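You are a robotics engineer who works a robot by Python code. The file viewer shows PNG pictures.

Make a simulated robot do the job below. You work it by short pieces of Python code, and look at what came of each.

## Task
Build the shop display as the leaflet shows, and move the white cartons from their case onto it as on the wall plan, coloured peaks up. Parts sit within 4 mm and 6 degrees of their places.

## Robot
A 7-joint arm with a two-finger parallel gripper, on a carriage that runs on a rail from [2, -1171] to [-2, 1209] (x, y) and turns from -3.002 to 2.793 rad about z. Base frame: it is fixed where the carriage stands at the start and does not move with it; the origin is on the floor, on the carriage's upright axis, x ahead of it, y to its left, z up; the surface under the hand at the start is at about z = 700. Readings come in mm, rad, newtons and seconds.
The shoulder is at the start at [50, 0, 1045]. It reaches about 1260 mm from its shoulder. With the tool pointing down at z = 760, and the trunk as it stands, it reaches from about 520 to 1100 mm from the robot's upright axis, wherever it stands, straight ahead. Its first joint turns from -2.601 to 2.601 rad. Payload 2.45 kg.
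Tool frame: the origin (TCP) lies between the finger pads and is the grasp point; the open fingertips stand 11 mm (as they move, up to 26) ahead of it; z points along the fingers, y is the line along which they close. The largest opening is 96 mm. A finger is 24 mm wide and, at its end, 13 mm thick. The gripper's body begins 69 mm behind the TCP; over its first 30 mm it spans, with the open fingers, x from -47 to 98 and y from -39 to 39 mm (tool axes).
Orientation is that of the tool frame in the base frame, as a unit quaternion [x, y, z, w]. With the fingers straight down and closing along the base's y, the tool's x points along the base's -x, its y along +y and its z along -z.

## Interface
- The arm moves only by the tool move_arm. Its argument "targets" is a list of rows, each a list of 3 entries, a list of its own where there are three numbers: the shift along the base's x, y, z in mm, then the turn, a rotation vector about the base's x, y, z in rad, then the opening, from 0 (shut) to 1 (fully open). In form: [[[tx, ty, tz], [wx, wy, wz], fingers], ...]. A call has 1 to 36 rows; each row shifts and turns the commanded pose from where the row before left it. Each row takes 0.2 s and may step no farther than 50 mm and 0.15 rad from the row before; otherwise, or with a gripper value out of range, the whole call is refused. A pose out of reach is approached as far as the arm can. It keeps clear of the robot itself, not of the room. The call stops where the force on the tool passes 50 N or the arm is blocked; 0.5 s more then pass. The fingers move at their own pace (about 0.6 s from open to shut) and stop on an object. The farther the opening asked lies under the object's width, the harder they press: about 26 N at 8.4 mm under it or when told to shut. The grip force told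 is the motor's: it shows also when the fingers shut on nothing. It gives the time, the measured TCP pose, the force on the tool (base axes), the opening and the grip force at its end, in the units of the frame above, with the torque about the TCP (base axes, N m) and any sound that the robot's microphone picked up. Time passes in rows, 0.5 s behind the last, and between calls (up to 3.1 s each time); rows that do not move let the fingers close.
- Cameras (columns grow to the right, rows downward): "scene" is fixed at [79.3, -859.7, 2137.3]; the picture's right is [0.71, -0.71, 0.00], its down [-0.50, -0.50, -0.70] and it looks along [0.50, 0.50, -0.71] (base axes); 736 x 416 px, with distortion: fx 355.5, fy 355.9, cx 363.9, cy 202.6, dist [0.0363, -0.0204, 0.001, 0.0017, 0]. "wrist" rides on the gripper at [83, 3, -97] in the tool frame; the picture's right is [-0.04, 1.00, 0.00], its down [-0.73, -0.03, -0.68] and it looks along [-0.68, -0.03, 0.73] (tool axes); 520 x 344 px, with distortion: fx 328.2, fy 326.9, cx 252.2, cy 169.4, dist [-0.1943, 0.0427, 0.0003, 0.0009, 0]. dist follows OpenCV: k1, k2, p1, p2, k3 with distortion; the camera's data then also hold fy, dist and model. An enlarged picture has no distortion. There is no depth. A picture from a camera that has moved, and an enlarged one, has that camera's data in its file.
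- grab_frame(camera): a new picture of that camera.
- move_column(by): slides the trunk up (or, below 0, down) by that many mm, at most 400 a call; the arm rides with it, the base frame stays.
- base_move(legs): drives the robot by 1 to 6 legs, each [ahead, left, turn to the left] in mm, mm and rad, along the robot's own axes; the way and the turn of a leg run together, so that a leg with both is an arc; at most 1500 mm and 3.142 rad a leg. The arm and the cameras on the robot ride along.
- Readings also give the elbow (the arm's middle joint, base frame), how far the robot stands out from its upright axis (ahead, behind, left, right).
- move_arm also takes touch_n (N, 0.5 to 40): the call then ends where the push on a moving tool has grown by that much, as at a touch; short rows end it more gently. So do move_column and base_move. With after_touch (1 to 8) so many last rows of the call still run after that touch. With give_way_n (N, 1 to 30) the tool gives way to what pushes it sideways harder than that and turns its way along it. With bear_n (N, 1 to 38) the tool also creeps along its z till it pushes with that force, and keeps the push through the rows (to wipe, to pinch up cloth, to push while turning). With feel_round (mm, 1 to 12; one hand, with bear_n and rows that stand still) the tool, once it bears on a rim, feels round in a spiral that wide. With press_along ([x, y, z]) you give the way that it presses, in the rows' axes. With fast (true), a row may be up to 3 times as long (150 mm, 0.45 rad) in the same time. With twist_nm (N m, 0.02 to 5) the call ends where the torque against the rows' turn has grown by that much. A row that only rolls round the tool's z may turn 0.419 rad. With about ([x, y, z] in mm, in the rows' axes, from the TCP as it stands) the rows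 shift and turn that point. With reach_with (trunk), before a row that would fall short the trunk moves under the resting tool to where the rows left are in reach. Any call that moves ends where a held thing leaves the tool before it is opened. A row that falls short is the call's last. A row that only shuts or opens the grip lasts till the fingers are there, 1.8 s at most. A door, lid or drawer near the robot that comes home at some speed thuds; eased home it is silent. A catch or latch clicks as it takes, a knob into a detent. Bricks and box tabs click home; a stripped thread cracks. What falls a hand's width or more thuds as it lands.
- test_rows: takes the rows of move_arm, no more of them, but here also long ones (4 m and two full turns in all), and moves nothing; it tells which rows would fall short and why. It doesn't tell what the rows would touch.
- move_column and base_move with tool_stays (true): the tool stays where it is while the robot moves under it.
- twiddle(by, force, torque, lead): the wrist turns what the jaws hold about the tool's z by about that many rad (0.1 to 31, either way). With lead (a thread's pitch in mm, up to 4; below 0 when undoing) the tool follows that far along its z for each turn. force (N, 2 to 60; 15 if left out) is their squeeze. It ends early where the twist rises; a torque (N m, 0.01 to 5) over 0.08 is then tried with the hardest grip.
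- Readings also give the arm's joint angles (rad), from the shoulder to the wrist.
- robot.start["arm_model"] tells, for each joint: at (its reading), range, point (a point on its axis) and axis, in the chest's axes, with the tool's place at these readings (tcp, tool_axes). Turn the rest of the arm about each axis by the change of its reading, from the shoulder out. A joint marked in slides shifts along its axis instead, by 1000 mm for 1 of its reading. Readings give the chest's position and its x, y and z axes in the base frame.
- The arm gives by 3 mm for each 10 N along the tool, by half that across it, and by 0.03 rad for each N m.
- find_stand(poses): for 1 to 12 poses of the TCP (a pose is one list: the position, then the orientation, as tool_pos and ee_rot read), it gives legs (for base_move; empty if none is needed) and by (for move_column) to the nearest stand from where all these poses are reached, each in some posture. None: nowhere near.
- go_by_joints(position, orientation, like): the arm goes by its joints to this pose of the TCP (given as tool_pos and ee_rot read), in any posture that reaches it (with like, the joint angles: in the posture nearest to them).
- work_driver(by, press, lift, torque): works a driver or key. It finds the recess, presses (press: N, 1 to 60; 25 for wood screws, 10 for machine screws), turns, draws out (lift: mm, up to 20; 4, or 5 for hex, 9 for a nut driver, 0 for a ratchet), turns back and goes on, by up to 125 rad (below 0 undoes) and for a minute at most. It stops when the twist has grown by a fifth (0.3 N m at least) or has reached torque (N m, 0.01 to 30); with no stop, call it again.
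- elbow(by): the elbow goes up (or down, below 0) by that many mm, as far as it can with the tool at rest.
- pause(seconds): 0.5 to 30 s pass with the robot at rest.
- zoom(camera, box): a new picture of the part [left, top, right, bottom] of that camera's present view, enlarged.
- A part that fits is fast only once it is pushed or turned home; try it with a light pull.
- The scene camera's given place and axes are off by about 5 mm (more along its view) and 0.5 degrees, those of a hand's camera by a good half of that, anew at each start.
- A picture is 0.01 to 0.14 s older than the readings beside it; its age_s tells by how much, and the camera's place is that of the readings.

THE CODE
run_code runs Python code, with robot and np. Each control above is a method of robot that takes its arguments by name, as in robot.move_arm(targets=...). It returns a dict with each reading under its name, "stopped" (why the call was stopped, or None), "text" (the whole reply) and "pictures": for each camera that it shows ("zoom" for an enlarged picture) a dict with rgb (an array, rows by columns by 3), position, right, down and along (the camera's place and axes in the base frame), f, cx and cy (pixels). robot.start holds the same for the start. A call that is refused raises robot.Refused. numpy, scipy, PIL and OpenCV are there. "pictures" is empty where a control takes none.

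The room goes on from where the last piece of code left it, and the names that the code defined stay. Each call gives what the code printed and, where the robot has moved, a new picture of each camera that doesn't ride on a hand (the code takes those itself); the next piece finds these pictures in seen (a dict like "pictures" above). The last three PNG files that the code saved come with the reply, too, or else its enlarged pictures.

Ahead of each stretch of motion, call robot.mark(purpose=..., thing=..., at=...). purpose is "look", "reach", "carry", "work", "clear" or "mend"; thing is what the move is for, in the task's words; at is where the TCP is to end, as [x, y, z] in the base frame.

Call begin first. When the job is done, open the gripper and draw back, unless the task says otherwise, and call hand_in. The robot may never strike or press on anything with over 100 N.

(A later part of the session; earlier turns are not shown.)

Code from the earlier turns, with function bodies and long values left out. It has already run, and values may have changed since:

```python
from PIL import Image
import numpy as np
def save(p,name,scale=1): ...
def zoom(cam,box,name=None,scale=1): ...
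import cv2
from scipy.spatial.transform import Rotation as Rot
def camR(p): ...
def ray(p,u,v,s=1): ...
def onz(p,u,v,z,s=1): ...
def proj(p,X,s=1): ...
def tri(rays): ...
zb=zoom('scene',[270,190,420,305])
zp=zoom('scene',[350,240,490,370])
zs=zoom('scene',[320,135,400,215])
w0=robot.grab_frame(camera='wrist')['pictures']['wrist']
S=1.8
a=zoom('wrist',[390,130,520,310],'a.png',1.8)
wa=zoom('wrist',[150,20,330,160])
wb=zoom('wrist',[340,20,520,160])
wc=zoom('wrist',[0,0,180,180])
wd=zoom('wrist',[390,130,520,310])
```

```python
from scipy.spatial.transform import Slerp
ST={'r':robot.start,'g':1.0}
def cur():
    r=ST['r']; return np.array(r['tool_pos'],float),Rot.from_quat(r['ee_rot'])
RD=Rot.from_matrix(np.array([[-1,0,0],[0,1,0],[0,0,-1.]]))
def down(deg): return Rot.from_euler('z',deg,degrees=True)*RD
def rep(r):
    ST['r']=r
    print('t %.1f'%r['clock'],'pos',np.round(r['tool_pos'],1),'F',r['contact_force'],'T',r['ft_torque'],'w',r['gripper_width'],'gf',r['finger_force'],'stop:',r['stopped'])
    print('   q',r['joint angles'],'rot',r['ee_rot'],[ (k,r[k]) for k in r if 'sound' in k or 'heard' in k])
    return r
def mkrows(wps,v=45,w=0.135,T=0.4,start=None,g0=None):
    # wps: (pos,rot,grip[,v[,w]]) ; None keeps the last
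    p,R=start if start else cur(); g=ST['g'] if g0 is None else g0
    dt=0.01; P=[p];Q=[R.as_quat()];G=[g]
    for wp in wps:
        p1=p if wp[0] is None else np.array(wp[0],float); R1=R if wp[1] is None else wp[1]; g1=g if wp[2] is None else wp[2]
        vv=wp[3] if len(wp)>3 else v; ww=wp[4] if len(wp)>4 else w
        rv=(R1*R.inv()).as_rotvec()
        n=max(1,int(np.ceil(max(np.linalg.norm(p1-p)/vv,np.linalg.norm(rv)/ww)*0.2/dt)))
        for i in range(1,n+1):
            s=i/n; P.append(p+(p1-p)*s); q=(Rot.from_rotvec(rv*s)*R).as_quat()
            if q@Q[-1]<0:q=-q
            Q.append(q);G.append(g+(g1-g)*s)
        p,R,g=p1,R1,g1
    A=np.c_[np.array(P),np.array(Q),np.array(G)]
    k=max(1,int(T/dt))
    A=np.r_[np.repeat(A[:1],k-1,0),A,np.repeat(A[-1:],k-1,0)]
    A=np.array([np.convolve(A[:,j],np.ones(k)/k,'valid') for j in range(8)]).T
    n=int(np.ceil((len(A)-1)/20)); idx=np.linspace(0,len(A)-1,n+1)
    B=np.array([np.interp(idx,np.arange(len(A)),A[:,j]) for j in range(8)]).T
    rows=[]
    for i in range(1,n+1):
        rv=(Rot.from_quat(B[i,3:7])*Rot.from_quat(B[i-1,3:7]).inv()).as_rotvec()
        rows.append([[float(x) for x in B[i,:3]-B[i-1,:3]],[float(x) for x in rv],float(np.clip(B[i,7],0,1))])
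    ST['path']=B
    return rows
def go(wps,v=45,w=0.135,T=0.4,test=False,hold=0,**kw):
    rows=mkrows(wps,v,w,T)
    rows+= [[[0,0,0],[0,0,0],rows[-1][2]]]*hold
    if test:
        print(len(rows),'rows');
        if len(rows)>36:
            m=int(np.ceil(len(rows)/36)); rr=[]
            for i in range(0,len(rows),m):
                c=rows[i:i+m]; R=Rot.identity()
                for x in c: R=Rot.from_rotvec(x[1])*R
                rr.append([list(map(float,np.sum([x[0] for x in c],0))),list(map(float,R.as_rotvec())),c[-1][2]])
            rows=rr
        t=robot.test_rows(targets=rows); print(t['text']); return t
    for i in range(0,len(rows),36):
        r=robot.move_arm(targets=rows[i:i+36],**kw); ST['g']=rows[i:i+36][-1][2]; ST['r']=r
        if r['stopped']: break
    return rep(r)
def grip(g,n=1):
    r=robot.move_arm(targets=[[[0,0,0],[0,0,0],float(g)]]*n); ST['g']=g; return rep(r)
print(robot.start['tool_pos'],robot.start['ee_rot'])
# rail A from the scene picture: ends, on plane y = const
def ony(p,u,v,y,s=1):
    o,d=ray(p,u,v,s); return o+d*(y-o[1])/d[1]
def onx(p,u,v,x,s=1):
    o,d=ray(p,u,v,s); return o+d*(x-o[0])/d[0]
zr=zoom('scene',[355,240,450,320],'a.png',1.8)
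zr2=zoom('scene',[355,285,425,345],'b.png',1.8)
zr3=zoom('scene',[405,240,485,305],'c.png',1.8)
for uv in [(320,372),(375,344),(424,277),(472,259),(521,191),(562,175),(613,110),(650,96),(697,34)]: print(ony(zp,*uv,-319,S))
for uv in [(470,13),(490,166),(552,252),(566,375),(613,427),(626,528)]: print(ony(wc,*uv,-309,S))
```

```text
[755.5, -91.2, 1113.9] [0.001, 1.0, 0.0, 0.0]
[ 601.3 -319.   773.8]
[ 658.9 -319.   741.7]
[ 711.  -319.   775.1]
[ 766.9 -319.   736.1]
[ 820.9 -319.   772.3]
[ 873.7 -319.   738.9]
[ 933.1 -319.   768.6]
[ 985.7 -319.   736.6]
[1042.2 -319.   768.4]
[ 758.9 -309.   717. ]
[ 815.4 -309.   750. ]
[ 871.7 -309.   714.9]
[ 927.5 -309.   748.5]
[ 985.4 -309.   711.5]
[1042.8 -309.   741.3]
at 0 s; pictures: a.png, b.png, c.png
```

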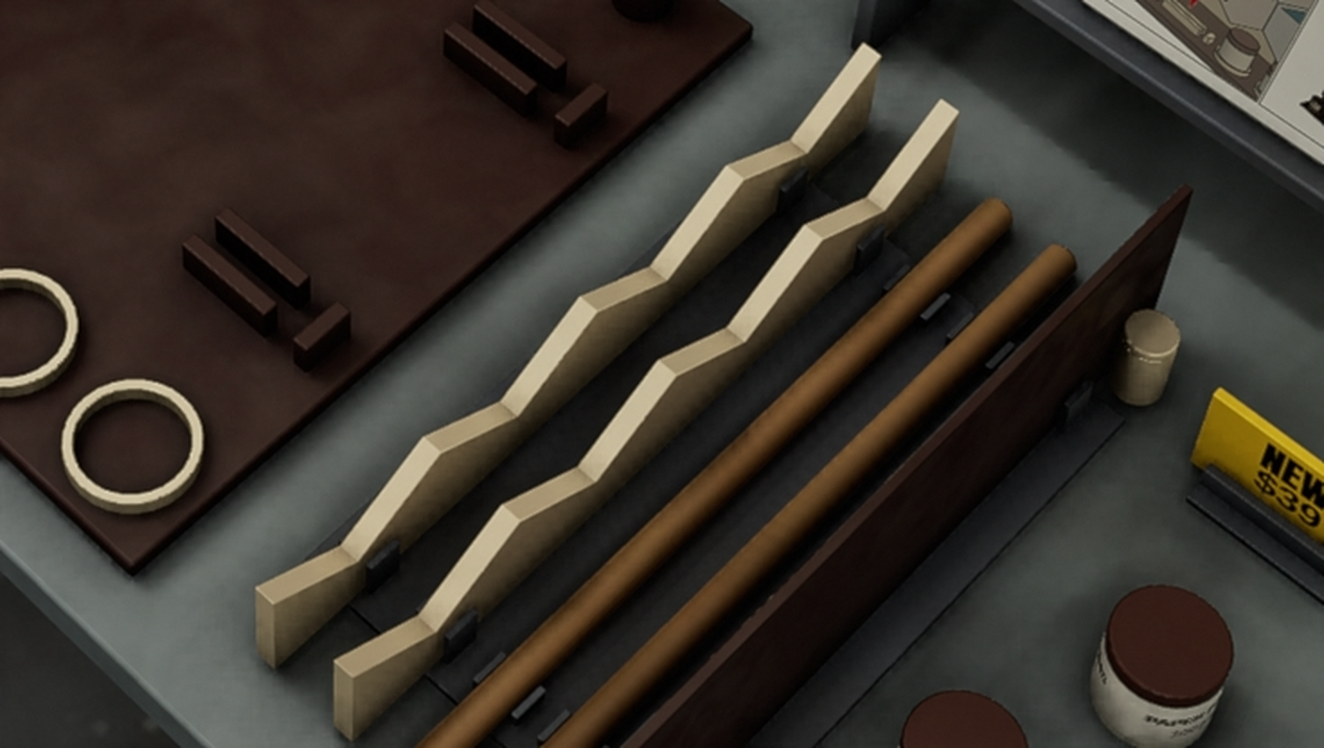

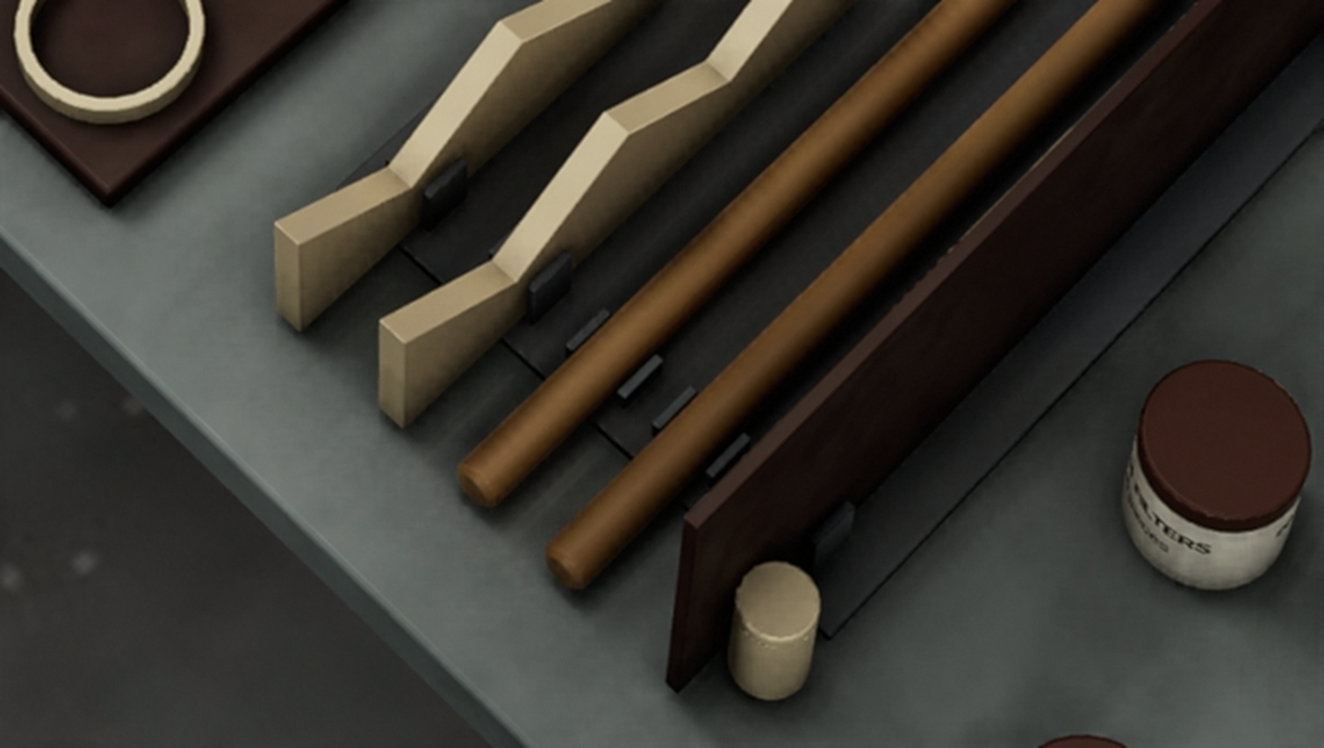

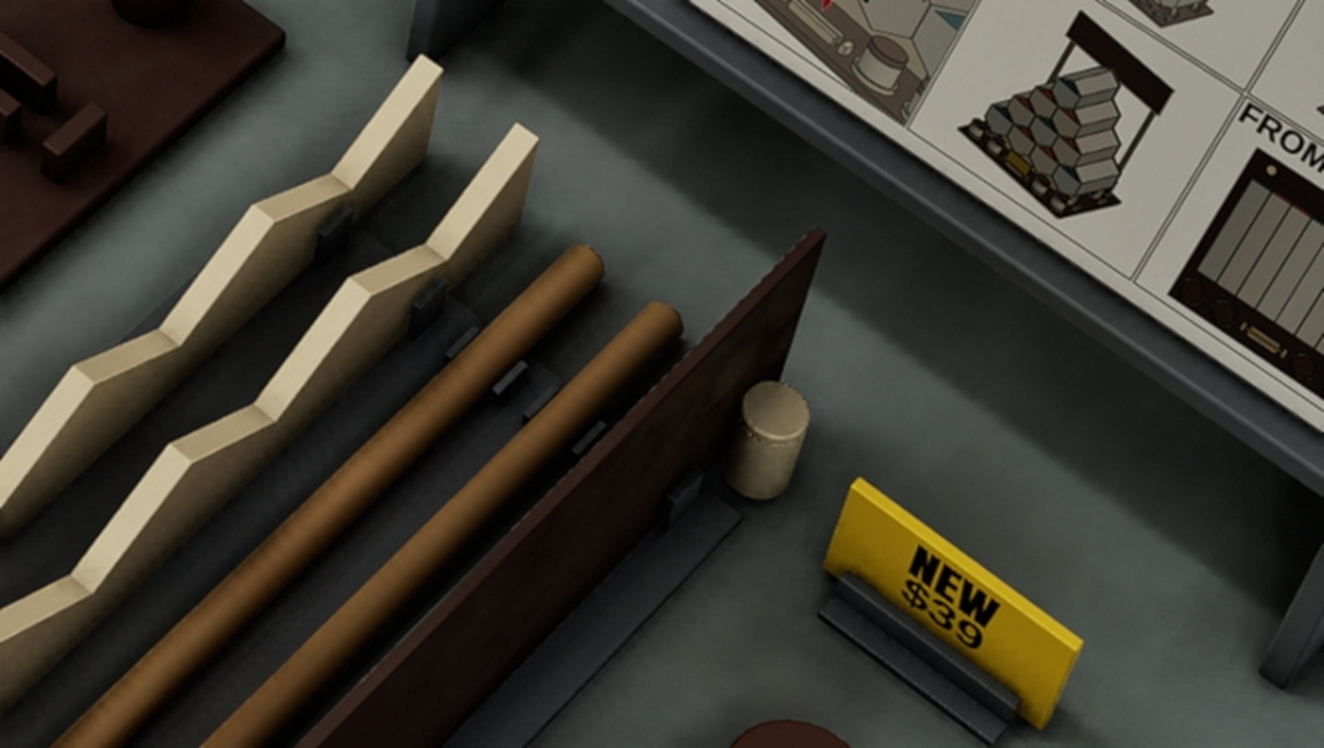

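```python
robot.mark(purpose='reach',thing='first zigzag rail',at=[812,-303,752])
go([([800,-300,900],down(0),0.45)])
w1=robot.grab_frame(camera='wrist')['pictures']['wrist']; save(w1,'a.png',2)
w1a=zoom('wrist',[130,0,370,160],'b.png',2)
w1b=zoom('wrist',[330,60,520,190],'c.png',2)
```

```text
t 2.8 pos [ 799.  -301.1  900.8] F [0.6, -0.1, 0.3] T [-0.01, 0.0, 0.01] w 43.9 gf 0.1 stop: None
   q [0.384, 1.66, 0.155, 0.197, 0.003, -1.662, -0.384] rot [0.001, 1.0, 0.003, 0.0] []
at 3 s; pictures: scene, a.png, b.png, c.png
```

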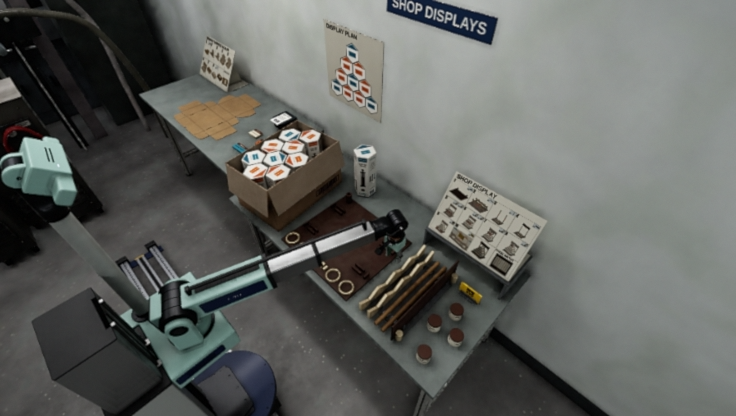

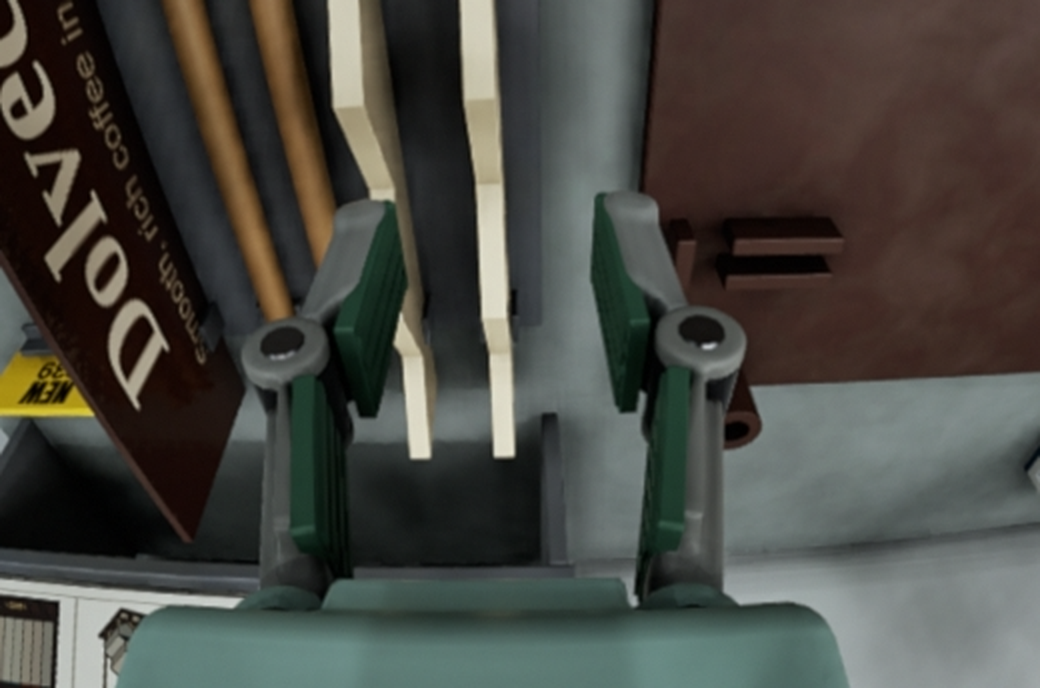

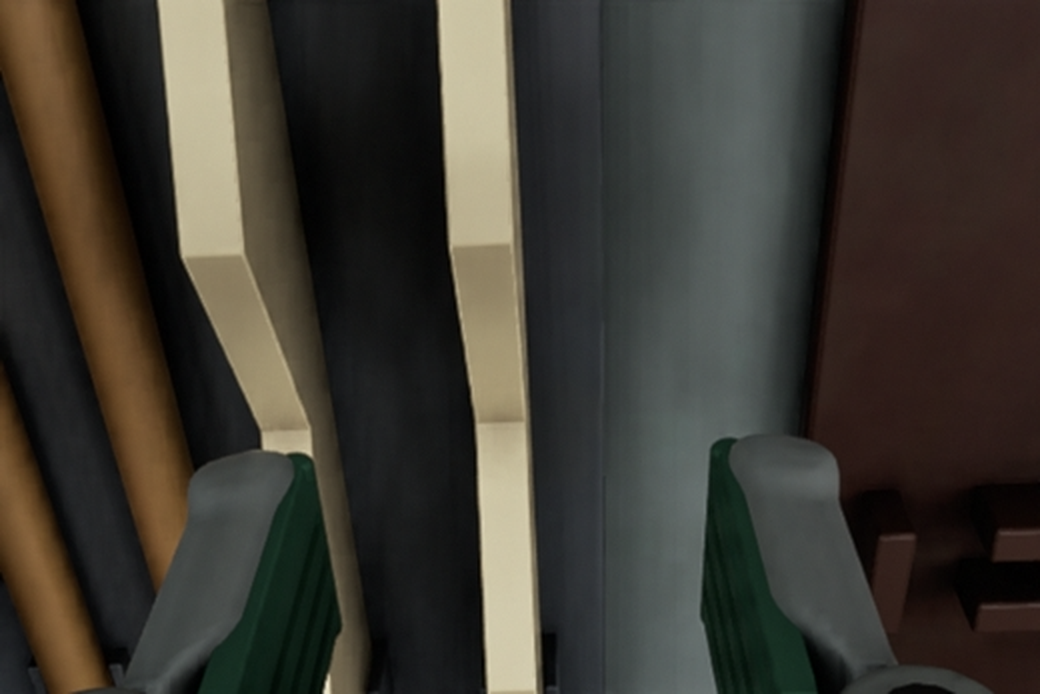

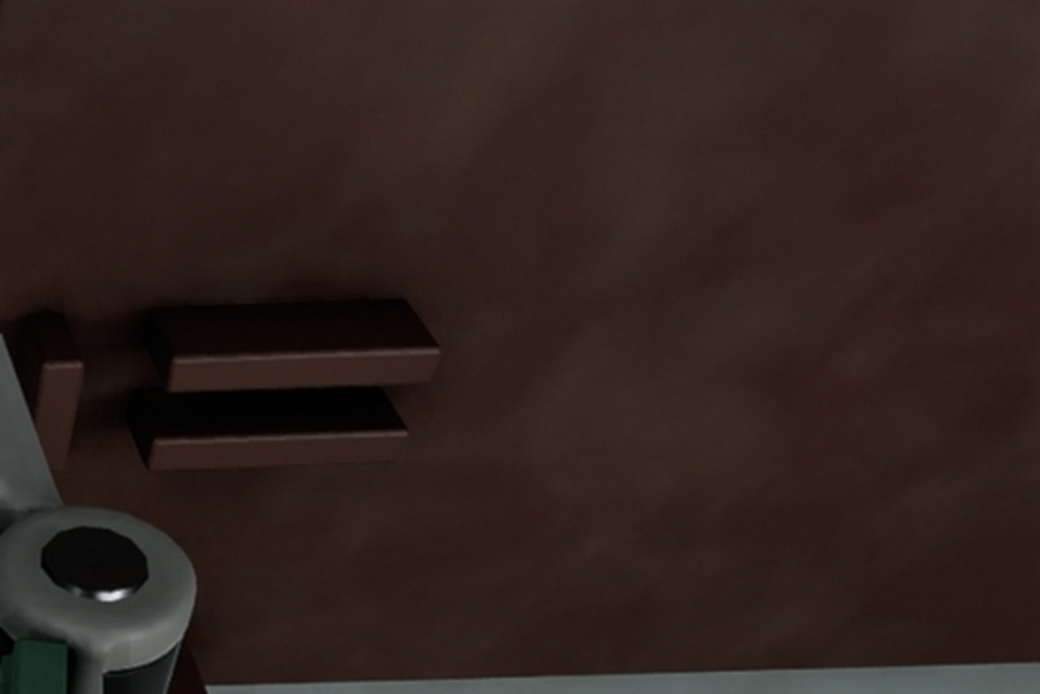

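```python
def mosaic(cam,k=4,box=None):
    W,H=(520,344) if cam=='wrist' else (736,416)
    x0,y0,x1,y1=box or (0,0,W,H)
    tw,th=W/k,H/k
    nx=int(np.ceil((x1-x0-tw)/(tw*0.85)))+1; ny=int(np.ceil((y1-y0-th)/(th*0.8)))+1
    tiles=[]
    for a in np.linspace(x0,x1-tw,nx):
        for b in np.linspace(y0,y1-th,ny):
            tiles.append(robot.zoom(camera=cam,box=[int(a),int(b),int(a+tw),int(b+th)])['pictures']['zoom'])
    f=float(max(t['f'] for t in tiles))
    xs=[(-t['cx']/t['f'],(t['rgb'].shape[1]-1-t['cx'])/t['f']) for t in tiles]; ys=[(-t['cy']/t['f'],(t['rgb'].shape[0]-1-t['cy'])/t['f']) for t in tiles]
    cx=-np.min(xs)*f; cy=-np.min(ys)*f; w=int(np.max(xs)*f+cx); h=int(np.max(ys)*f+cy)
    acc=np.zeros((h,w,3),np.float32); wt=np.zeros((h,w),np.float32)
    for t in tiles:
        s=f/t['f']; M=np.array([[s,0,cx-s*t['cx']],[0,s,cy-s*t['cy']]])
        hh,ww=t['rgb'].shape[:2]; m=np.outer(np.minimum(np.arange(hh),np.arange(hh)[::-1]).clip(0,30),np.minimum(np.arange(ww),np.arange(ww)[::-1]).clip(0,30)).astype(np.float32)
        m=cv2.warpAffine(m,M,(w,h)); acc+=cv2.warpAffine(t['rgb'].astype(np.float32),M,(w,h),flags=cv2.INTER_CUBIC,borderMode=cv2.BORDER_REPLICATE)*m[...,None]; wt+=m
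    p={k_:tiles[0][k_] for k_ in ('position','right','down','along')}
    p.update(rgb=(acc/np.maximum(wt,1e-6)[...,None]).clip(0,255).astype(np.uint8),f=f,cx=cx,cy=cy,cam=cam,tool=cur())
    return p
CAL={'wrist':np.zeros(6),'scene':np.zeros(6)}
def cc(p,cal=None):
    cam=p.get('cam') or ('scene' if p['position'][2]>2100 else 'wrist')
    c=(cal or CAL)[cam]; R=camR(p); q=dict(p); q['position']=np.array(p['position'])+R@c[:3]
    R=R@Rot.from_rotvec(c[3:]).as_matrix(); q['right'],q['down'],q['along']=R.T
    return q
def crop(p,c,half,name=None,out=1000,gamma=0.7,pts=None,lines=None,asp=0.75):
    if len(c)==3: c=proj(cc(p),c)[0]
    s=out/(2*half); oh=int(out*asp)
    M=np.array([[s,0,out/2-s*c[0]],[0,s,oh/2-s*c[1]]])
    src=p['rgb'] if s>0.8 else cv2.GaussianBlur(p['rgb'],(0,0),0.4/s)
    im=cv2.warpAffine(src,M,(out,oh),flags=cv2.INTER_CUBIC)
    q=dict(p); q.update(rgb=im,f=p['f']*s,cx=p['cx']*s+M[0,2],cy=p['cy']*s+M[1,2])
    if 'fy' in q: q['fy']=p['fy']*s
    if name: show(q,name,gamma,pts,lines)
    return q
def show(q,name,gamma=0.7,pts=None,lines=None):
    im=np.ascontiguousarray((255*(q['rgb']/255.)**gamma).astype(np.uint8))
    if pts is not None:
        for u,v in proj(cc(q),pts):
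            if abs(u)<5000 and abs(v)<5000: cv2.circle(im,(int(u*16),int(v*16)),40,(0,255,0),-1,cv2.LINE_AA,4)
    for L in lines or []:
        uv=proj(cc(q),L); cv2.polylines(im,[(uv.clip(-2e4,2e4)*16).astype(np.int32)],False,(0,255,255),1,cv2.LINE_AA,4)
    Image.fromarray(im).save(name)
import time; t0=time.time()
m1=mosaic('wrist'); print(time.time()-t0,m1['rgb'].shape,m1['f'])
ms1=mosaic('scene',6,(220,110,500,380)); print(time.time()-t0,ms1['rgb'].shape,ms1['f'])
c1=crop(m1,[950,-300,750],450,'a.png')
c2=crop(m1,[950,-200,720],300,'b.png',gamma=0.5)
c3=crop(ms1,[900,-300,730],260,'c.png',gamma=0.6)
```

```text
23.398345470428467 (1686, 2526, 3) 1297.6
41.676247119903564 (1625, 1688, 3) 2154.5
at 3 s; pictures: a.png, b.png, c.png
```

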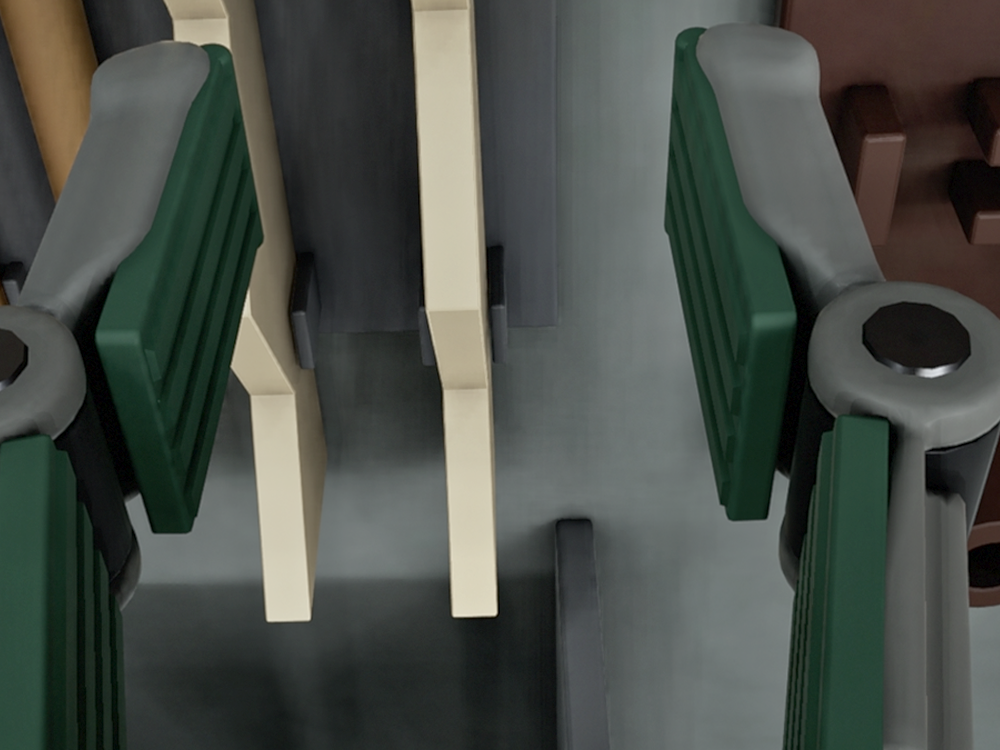

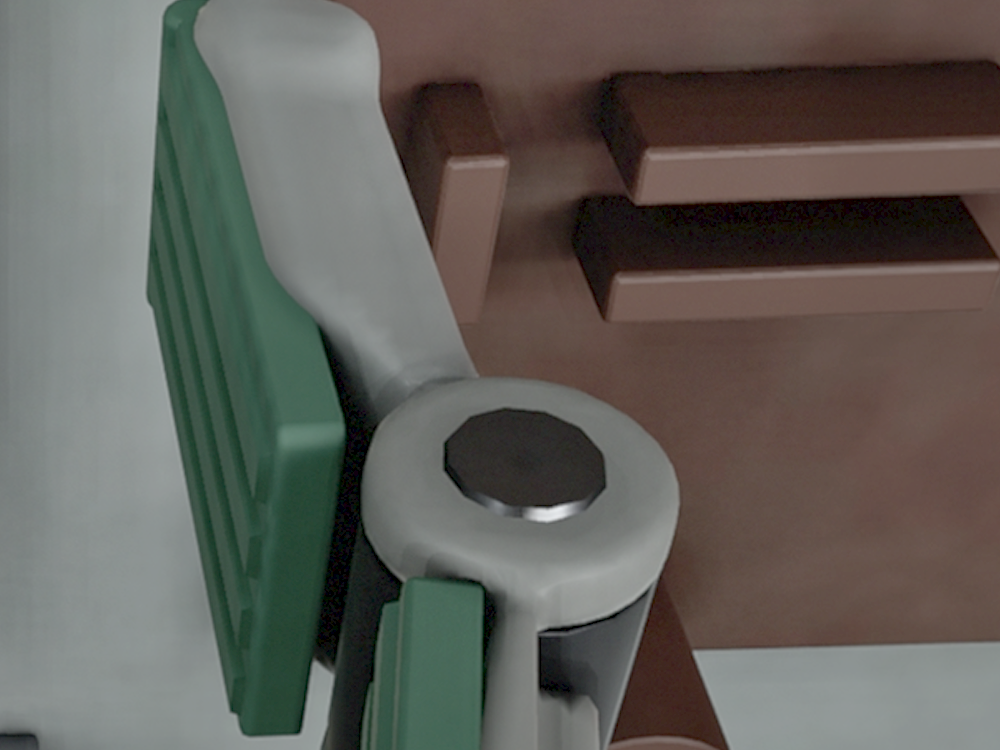

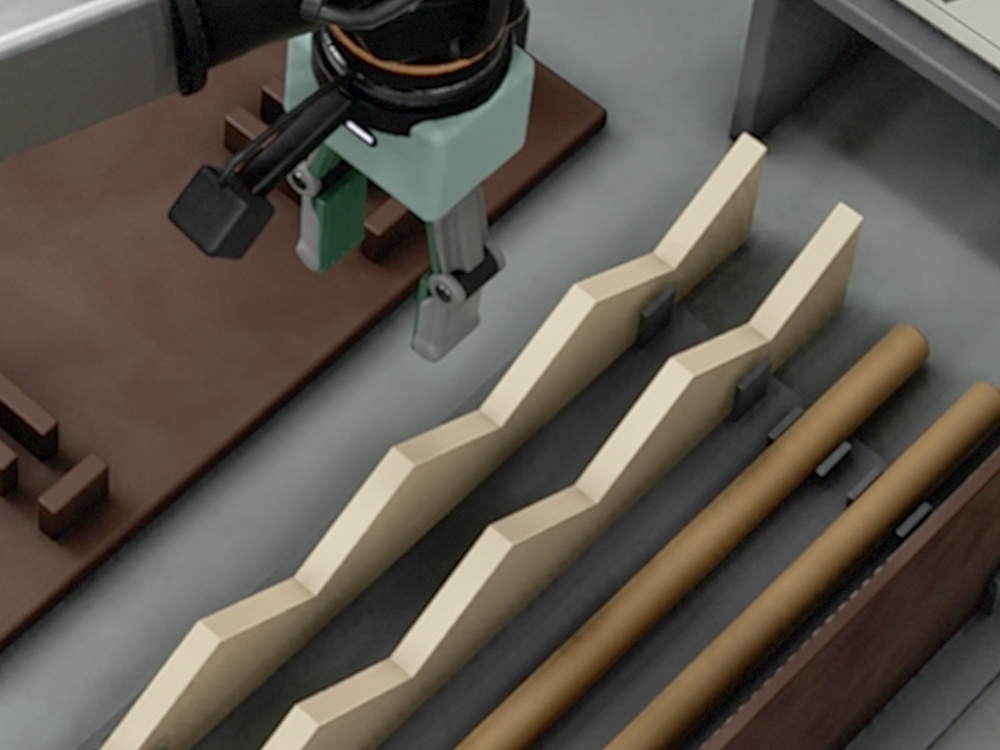

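```python
from scipy.optimize import least_squares
OBS=[]
def ob(p,s,**kw):
    for k,uv in kw.items(): OBS.append((k,p,uv[0],uv[1],s))
ob(wc,S,AV1R=(447,13),AV1L=(470,12),AP2R=(467,165),AP2L=(491,165),AV2R=(532,252),AV2L=(553,251),AP3R=(546,376),AP3L=(567,375),AV3R=(594,428),AV3L=(613,427),AP4L=(626,528),
   BV1R=(338,17),BV1L=(361,16),BP2R=(361,170),BP2L=(385,169),BV2R=(438,254),BV2L=(458,253),BP3R=(456,378),BP3L=(476,377),BV3R=(512,431),BV3L=(531,430))
ob(w1a,2,AP2R=(452,247),AP2L=(511,244),AV2R=(478,423),AV2L=(524,421),BP2R=(184,258),BP2L=(244,255),BV2R=(261,431),BV2L=(308,429))
ob(c1,1,AP3R=(427,312),AP3L=(479,310),AV3R=(443,389),AV3L=(487,388),AP4R=(452,617),AP4L=(498,616),BV3R=(251,394),BV3L=(294,393),BP4R=(266,621),BP4L=(311,620))
ob(c3,1,AV1L=(294,576),AV1R=(312,594),AP2L=(395,446),AP2R=(413,464),AV2L=(480,409),AV2R=(498,427),AP3L=(577,283),AP3R=(595,300),AV3L=(654,252),AV3R=(673,269),AP4L=(746,131),AP4R=(767,147),
   BP2L=(493,524),BP2R=(512,543),BV2L=(576,485),BV2R=(594,503),BP3L=(673,356),BP3R=(692,373),BV3L=(750,323),BV3R=(768,340),BP4L=(842,202),BP4R=(863,219),BV1L=(389,657),BV1R=(408,676))
ob(w1b,2,BRf_mm=(172,358),BRf_mp=(440,348),BRf_pp=(434,381),BRf_pm=(166,391),BRb_mm=(153,437),BRb_mp=(407,430),BRb_pp=(402,460),BRb_pm=(149,469),BRe_mm=(41,362),BRe_mp=(83,360),BRe_pp=(64,469))
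ob(wa,S,BRf_mm=(279,246),BRf_mp=(436,241),BRf_pp=(437,265),BRf_pm=(282,270),BRb_mm=(290,302),BRb_mp=(441,297),BRb_pp=(442,318),BRb_pm=(292,323),BRe_mm=(204,251),BRe_mp=(227,250),BRe_pp=(242,323),BRe_pm=(220,324),cBR=(237,501),sockR=(331,529))
ob(zr,S,BRf_mp=(443,33),BRf_pp=(455,21),BRf_pm=(536,91),BRf_mm=(524,103),BRb_mp=(474,9),BRb_pm=(567,65),BRb_mm=(555,77),BRe_mp=(556,116),BRe_pp=(596,83),BRe_pm=(608,93),BRe_mm=(567,127),cBR=(753,26))
ob(zb,S,sockR=(1027,273),sockL=(686,28))
ob(wb,S,sockL=(392,515))
LM={}
def vkey(p): return tuple(np.round(np.r_[p['position'],p['along']],3))
def camof(p): return p.get('cam') or ('scene' if p['position'][2]>2100 else 'wrist')
VC={}
def bundle(verbose=True,extra=None):
    names=sorted({o[0] for o in OBS}); names=[n for n in names if len({vkey(o[1]) for o in OBS if o[0]==n})>=2]
    O=[o for o in OBS if o[0] in names]
    views=sorted({vkey(o[1]) for o in O if camof(o[1])=='wrist'})
    X0=np.array([tri([ray(cc(o[1]),o[2],o[3],o[4]) for o in O if o[0]==n])[0] for n in names])
    Rm=np.array([camR(o[1]) for o in O]); P=np.array([o[1]['position'] for o in O]); D=np.array([camR(o[1]).T@ray(o[1],o[2],o[3],o[4])[1] for o in O]); D=D[:,:2]/D[:,2:]
    isw=np.array([camof(o[1])=='wrist' for o in O]); vi=np.array([views.index(vkey(o[1])) if camof(o[1])=='wrist' else 0 for o in O]); li=np.array([names.index(o[0]) for o in O])
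    sig=np.where(isw,0.0009,0.0005); nv=len(views)
    def res(x):
        cw,cs=x[:6],x[6:12]; V=x[12:12+6*nv].reshape(-1,6); X=x[12+6*nv:].reshape(-1,3)
        c=np.where(isw[:,None],cw+V[vi],cs)
        Y=np.einsum('nij,ni->nj',Rm,X[li]-P)-c[:,:3]; Y=Rot.from_rotvec(c[:,3:]*1e-3).inv().apply(Y)
        e=(Y[:,:2]/Y[:,2:]-D)/sig[:,None]
        out=[e.ravel(),cw/[2,2,2,3,3,3],cs/[4,4,7,6,6,6],(V/[.3,.3,.3,1,1,1]).ravel()]
        if extra: out.append(extra(dict(zip(names,X))))
        return np.concatenate(out)
    u=np.array([1,1,1,1e3,1e3,1e3])
    s=least_squares(res,np.r_[CAL['wrist']*u,CAL['scene']*u,np.zeros(6*nv),X0.ravel()],loss='soft_l1',f_scale=2,x_scale='jac')
    CAL['wrist']=s.x[:6]/u; CAL['scene']=s.x[6:12]/u
    LM.update(dict(zip(names,s.x[12+6*nv:].reshape(-1,3))))
    for v,c in zip(views,s.x[12:12+6*nv].reshape(-1,6)): VC[v]=c/u
    cov=np.linalg.pinv(s.jac.T@s.jac); sd=np.sqrt(np.diag(cov))
    e=s.fun[:2*len(O)].reshape(-1,2)
    print('wrist',s.x[:6],'+-',sd[:6]);print('scene',s.x[6:12],'+-',sd[6:12]); print('rms',np.sqrt((e**2).mean()),'bad',[(o[0],camof(o[1]),np.round(ee,1)) for o,ee in zip(O,e) if np.abs(ee).max()>2.5])
    print('views',s.x[12:12+6*nv].reshape(-1,6))
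    if verbose:
        for n,sdd in zip(names,sd[12+6*nv:].reshape(-1,3)):
            if verbose is True or any(n.startswith(v) for v in verbose): print(n,LM[n],sdd)
bundle()
```

```text
wrist [-0.2  0.2 -0.3 -0.9 -3.  -0.4] +- [2.  1.9 2.  2.3 2.1 2.2]
scene [-0.3  0.3  5.5 -5.6 -5.3  2.6] +- [3.5 3.6 5.  2.3 2.4 2.8]
rms 0.6977145402045554 bad [('BRf_pm', 'scene', array([ 0.9, -3.3])), ('BRf_mm', 'scene', array([ 1.4, -4. ])), ('BRb_pm', 'scene', array([-0.6, -2.7])), ('BRb_mm', 'scene', array([ 0.4, -3.2]))]
views [[-0.   0.  -0.1 -0.2 -0.4 -0.1]
 [ 0.  -0.   0.1  0.1  0.1  0. ]]
AP2L [ 811.4 -305.1  761.6] [2.2 2.1 2.4]
AP2R [ 811.  -315.9  762.5] [2.2 2.1 2.4]
AP3L [ 921.3 -305.1  760.4] [2.3 2.2 2.4]
AP3R [ 920.6 -316.3  761.4] [2.3 2.2 2.4]
AP4L [1031.3 -304.2  758.7] [2.5 2.3 2.5]
AP4R [1030.6 -316.6  759.6] [2.8 2.3 2.7]
AV1L [ 756.1 -304.7  731.3] [2.2 2.2 2.6]
AV1R [ 756.  -315.2  731.1] [2.2 2.2 2.6]
AV2L [ 866.3 -305.2  728.2] [2.3 2.2 2.5]
AV2R [ 865.8 -315.9  729.1] [2.3 2.2 2.5]
AV3L [ 976.3 -304.9  727.6] [2.4 2.3 2.6]
AV3R [ 975.7 -316.3  728.2] [2.4 2.3 2.6]
BP2L [ 811.2 -354.6  762.1] [2.2 2.1 2.5]
BP2R [ 811.  -365.6  762.6] [2.2 2.1 2.5]
BP3L [ 920.6 -355.1  761.2] [2.3 2.3 2.6]
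BP3R [ 920.1 -365.7  761.9] [2.3 2.2 2.6]
BP4L [1031.3 -354.9  758.7] [2.7 2.3 2.7]
BP4R [1029.6 -366.7  759.9] [2.7 2.3 2.6]
BRb_mm [ 923.9 -189.7  727.5] [2.3 2.2 2.4]
BRb_mp [ 924.1 -130.7  728. ] [2.4 2.3 2.4]
BRb_pm [ 931.8 -189.8  729.8] [2.4 2.2 2.4]
BRb_pp [ 931.2 -130.7  730.6] [2.4 2.3 2.4]
BRe_mm [ 901.6 -218.9  727.7] [2.3 2.2 2.4]
BRe_mp [ 901.2 -209.8  728.3] [2.3 2.2 2.4]
BRe_pm [ 932.1 -218.6  728.1] [2.4 2.3 2.8]
BRe_pp [ 931.7 -209.6  728.9] [2.4 2.2 2.4]
BRf_mm [ 900.7 -190.1  728.6] [2.3 2.2 2.4]
BRf_mp [ 901.  -130.7  728.3] [2.3 2.3 2.4]
BRf_pm [ 909.3 -190.1  729.6] [2.3 2.2 2.4]
BRf_pp [ 908.6 -130.6  730.8] [2.3 2.3 2.4]
BV1L [ 755.7 -354.4  730.9] [2.2 2.2 2.6]
BV1R [ 755.6 -365.   730.6] [2.2 2.2 2.6]
BV2L [ 865.3 -355.2  729.8] [2.3 2.2 2.6]
BV2R [ 865.1 -366.   730. ] [2.3 2.2 2.6]
BV3L [ 976.  -355.2  727.8] [2.4 2.3 2.6]
BV3R [ 974.7 -366.1  729.1] [2.4 2.3 2.6]
cBR [1033.5 -234.3  705.8] [2.7 2.4 2.9]
sockL [1011.6  207.2  758.2] [ 8.1  7.1 11. ]
sockR [1002.9 -179.9  770.4] [2.6 2.3 2.9]
at 3 s; pictures: none, as the robot has not moved
```

```python
go([([811,-310.5,800],down(0),0.36),([811,-310.5,752],None,0.33,30)])
m2=mosaic('wrist',4,(130,60,520,300))
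c4=crop(m2,[950,-290,750],450,'a.png')
c5=crop(m2,[920,-170,728],300,'b.png',gamma=0.5)
```

```text
t 4.5 pos [ 813.6 -309.4  751.3] F [0.3, -0.8, 0.3] T [-0.03, -0.04, -0.02] w 32.1 gf 0.0 stop: None
   q [0.382, 1.477, 0.162, 0.202, -0.005, -1.475, -0.382] rot [0.001, 1.0, -0.003, -0.001] []
at 4 s; pictures: scene, a.png, b.png
```

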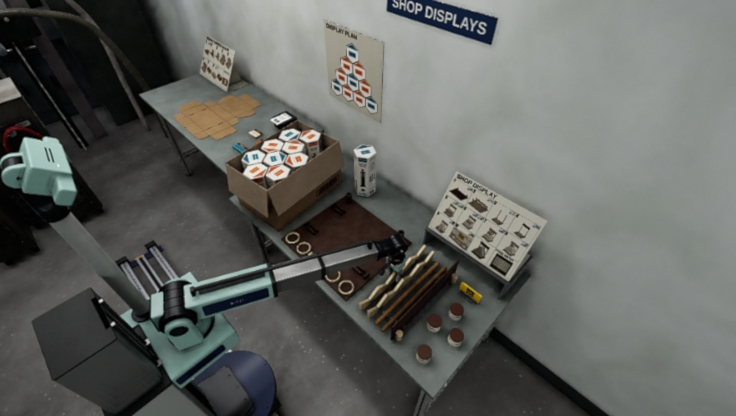

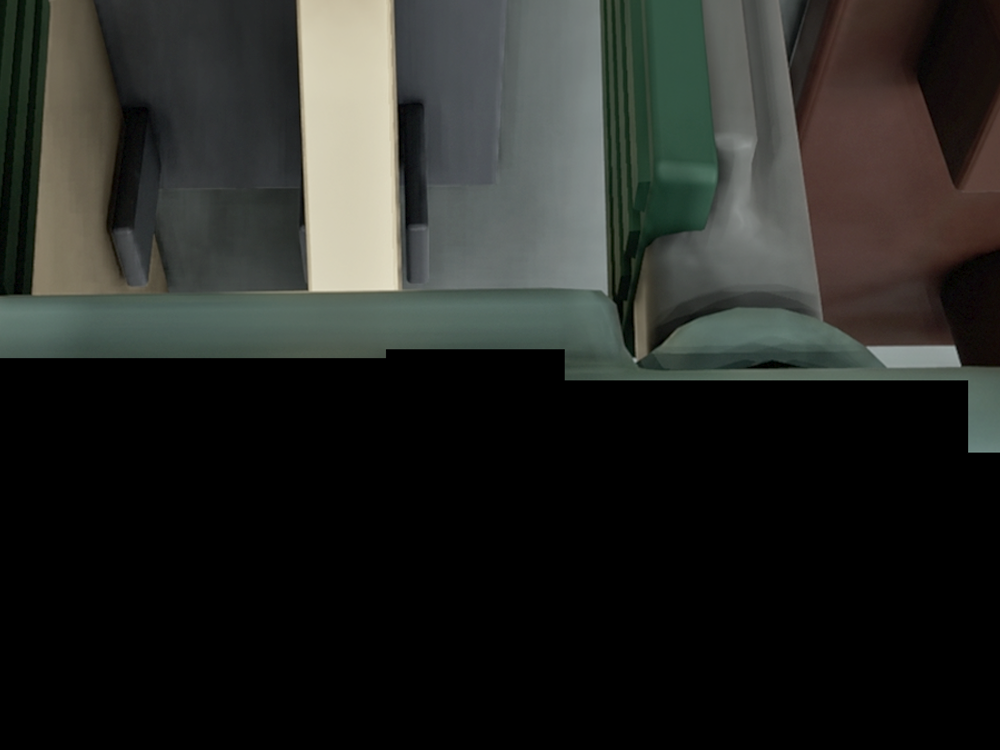

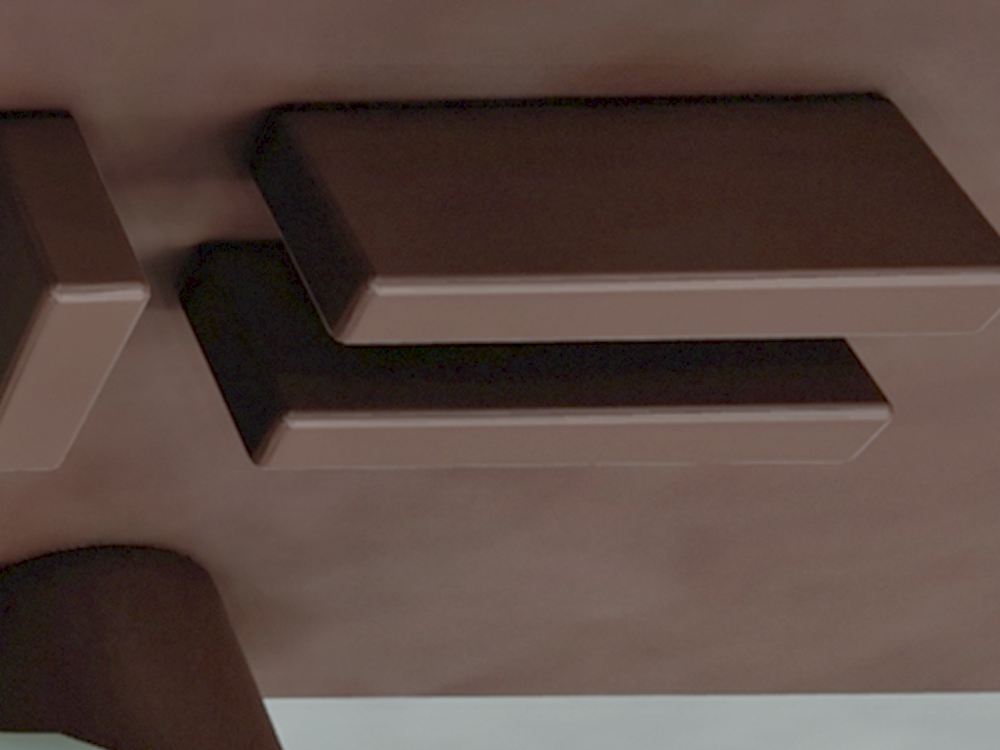

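```python
ob(c5,1,BRf_mm=(371,280),BRf_pm=(335,345),BRf_pp=(982,332),BRb_mm=(284,414),BRb_pm=(254,466),BRb_mp=(894,405),BRb_pp=(851,463),BRe_mm=(52,288),BRe_mp=(151,286),BRe_pp=(60,471))
OBS[:]=[o for o in OBS if not (o[0].startswith('BR') and camof(o[1])=='scene' and o[0] in('BRf_pm','BRf_mm','BRb_pm','BRb_mm'))]
c6=crop(m2,[840,-310,745],400,'a.png')
ST['cmd']=(np.array([812,-309.4,751.2]),down(0)*Rot.identity())
r=grip(0.0)
m3=mosaic('wrist',4,(130,40,390,300))
c7=crop(m3,[840,-310,745],400,'b.png')
```

```text
t 5.2 pos [ 813.6 -309.5  751.2] F [0.5, -0.2, 0.6] T [0.01, -0.02, 0.0] w 12.1 gf 26.1 stop: None
   q [0.382, 1.477, 0.162, 0.202, -0.005, -1.475, -0.384] rot [0.001, 1.0, -0.003, -0.001] []
at 5 s; pictures: scene, a.png, b.png
```

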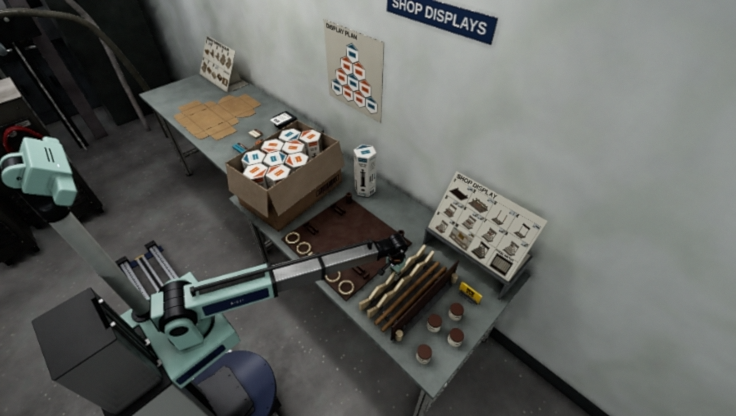

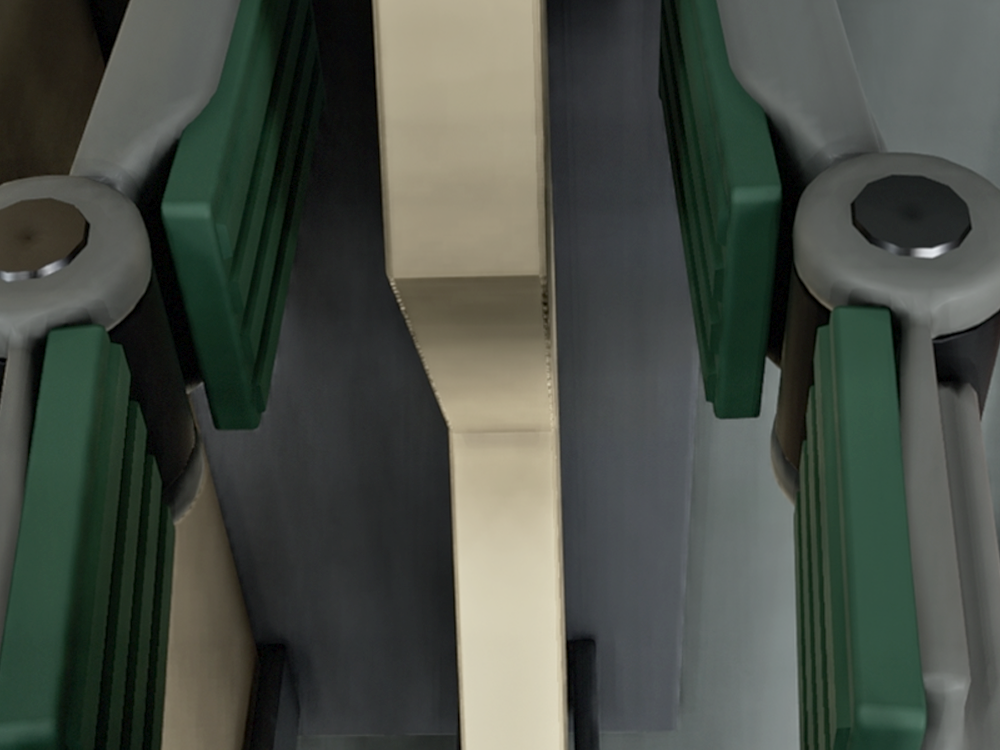

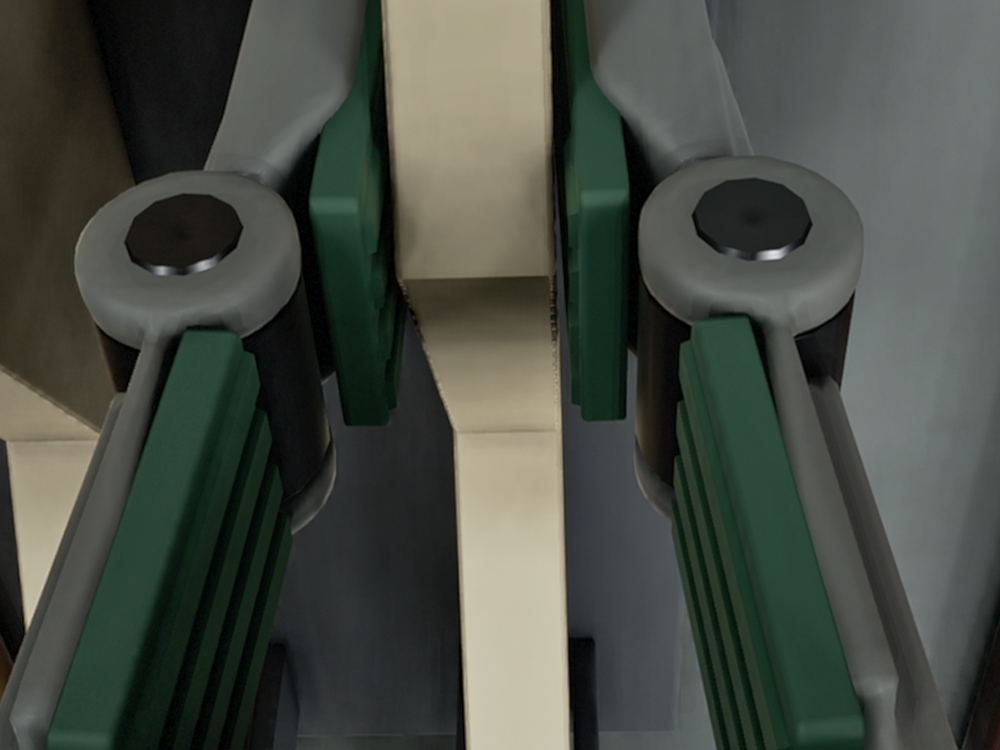

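```python
ob(c6,1,AP2R=(388,279),AP2L=(546,276),AV2R=(449,432),AV2L=(556,430))
bundle(['AP','AV','BRf','BRb','BRe'])
GA=cur()
ST['cmd']=(np.array([812,-309.4,751.2]),down(0)*Rot.from_rotvec([0,0,0]))
ST['cmd']=(ST['cmd'][0],Rot.from_rotvec([-0.006,0,0])*ST['cmd'][1]) if False else ST['cmd']
def go(wps,v=45,w=0.135,T=0.4,test=False,hold=0,meas=False,**kw):
    st=cur() if meas else ST['cmd']
    rows=mkrows(wps,v,w,T,start=st)
    rows+= [[[0,0,0],[0,0,0],rows[-1][2]]]*hold
    if test:
        print(len(rows),'rows');
        if len(rows)>36:
            m=int(np.ceil(len(rows)/36)); rr=[]
            for i in range(0,len(rows),m):
                c=rows[i:i+m]; R=Rot.identity()
                for x in c: R=Rot.from_rotvec(x[1])*R
                rr.append([list(map(float,np.sum([x[0] for x in c],0))),list(map(float,R.as_rotvec())),c[-1][2]])
            rows=rr
        t=robot.test_rows(targets=rows); print(t['text']); return t
    return run(rows,**kw)
def run(rows,**kw):
    for i in range(0,len(rows),36):
        ch=rows[i:i+36]
        r=robot.move_arm(targets=ch,**kw); ST['g']=ch[-1][2]; ST['r']=r
        p,R=ST['cmd']
        for x in ch: p=p+np.array(x[0]); R=Rot.from_rotvec(x[1])*R
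        ST['cmd']=(p,R)
        if r['stopped']: ST['cmd']=cur(); print(r['text']); break
    rep(r); p,R=cur(); print('   err',p-ST['cmd'][0],(R*ST['cmd'][1].inv()).as_rotvec()*1000)
    return r
# the command before was built from a measured pose: its offset from upright
ST['cmd']=(np.array([812,-309.4,751.2]),down(0)*(Rot.from_quat([0.001,1,0.003,0]).inv()*down(0)))
print((ST['cmd'][1]*down(0).inv()).as_rotvec()*1000)
robot.mark(purpose='carry',thing='first zigzag rail',at=[916,15,752])
go([([812,-309.4,835],None,0,35),([916,15,850],down(90),0),([916,15,800],None,0,35)])
m4=mosaic('wrist',4,(60,40,460,300))
c8=crop(m4,[916,200,728],400,'a.png',gamma=0.55)
w=robot.grab_frame(camera='wrist')['pictures']['wrist']; save(w,'b.png',2)
```

```text
wrist [-0.1  0.2 -0.3 -1.1 -3.  -0.9] +- [1.9 1.9 2.  1.9 1.8 2.1]
scene [-0.1  0.5  4.5 -5.7 -5.8  0.1] +- [3.4 3.6 4.3 2.2 2.3 2.7]
rms 0.6558940999063426 bad []
views [[-0.1 -0.   0.  -0.5 -0.8  0.4]
 [-0.1  0.1 -0.2 -0.5 -0.1  0.8]
 [ 0.1 -0.1  0.2  1.   0.6 -1.4]]
AP2L [ 811.8 -304.9  761. ] [2.1 2.  2.1]
AP2R [ 811.6 -316.4  761. ] [2.1 2.  2.1]
AP3L [ 921.4 -305.1  760.8] [2.2 2.1 2.2]
AP3R [ 920.7 -316.3  761.7] [2.2 2.1 2.3]
AP4L [1031.3 -304.2  759.3] [2.4 2.2 2.3]
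AP4R [1030.3 -316.6  760.3] [2.7 2.2 2.5]
AV1L [ 756.4 -305.   730.9] [2.1 2.1 2.4]
AV1R [ 756.3 -315.5  730.7] [2.1 2.1 2.4]
AV2L [ 866.2 -304.8  729.1] [2.2 2.  2.1]
AV2R [ 866.3 -316.3  729. ] [2.2 2.  2.1]
AV3L [ 976.4 -304.9  728.1] [2.3 2.1 2.3]
AV3R [ 975.8 -316.3  728.7] [2.3 2.1 2.3]
BRb_mm [ 923.5 -189.8  729.2] [2.2 2.1 2.1]
BRb_mp [ 923.5 -130.9  729.3] [2.2 2.1 2.1]
BRb_pm [ 932.4 -189.8  729.8] [2.2 2.1 2.1]
BRb_pp [ 932.1 -130.9  730.4] [2.2 2.1 2.1]
BRe_mm [ 901.  -218.8  729.4] [2.2 2.1 2.1]
BRe_mp [ 900.9 -209.7  729.4] [2.2 2.1 2.1]
BRe_pm [ 932.3 -218.6  728.3] [2.3 2.1 2.6]
BRe_pp [ 931.2 -209.9  730.5] [2.2 2.1 2.1]
BRf_mm [ 900.6 -189.9  729.4] [2.2 2.1 2.1]
BRf_mp [ 901.1 -130.7  728.8] [2.2 2.1 2.2]
BRf_pm [ 909.5 -190.2  730.4] [2.2 2.1 2.1]
BRf_pp [ 909.5 -130.5  730.2] [2.2 2.1 2.1]
[-6.  0.  2.]
t 9.4 pos [916.2  15.9 799.4] F [0.2, 1.0, -2.5] T [0.01, 0.0, 0.0] w 12.1 gf 25.8 stop: None
   q [-0.019, 1.538, 0.185, 0.222, 0.002, -1.536, -1.553] rot [0.708, -0.706, 0.0, 0.0] []
   err [ 0.2  0.9 -0.6] [-0.  -0.   2.8]
at 9 s; pictures: scene, a.png, b.png
```

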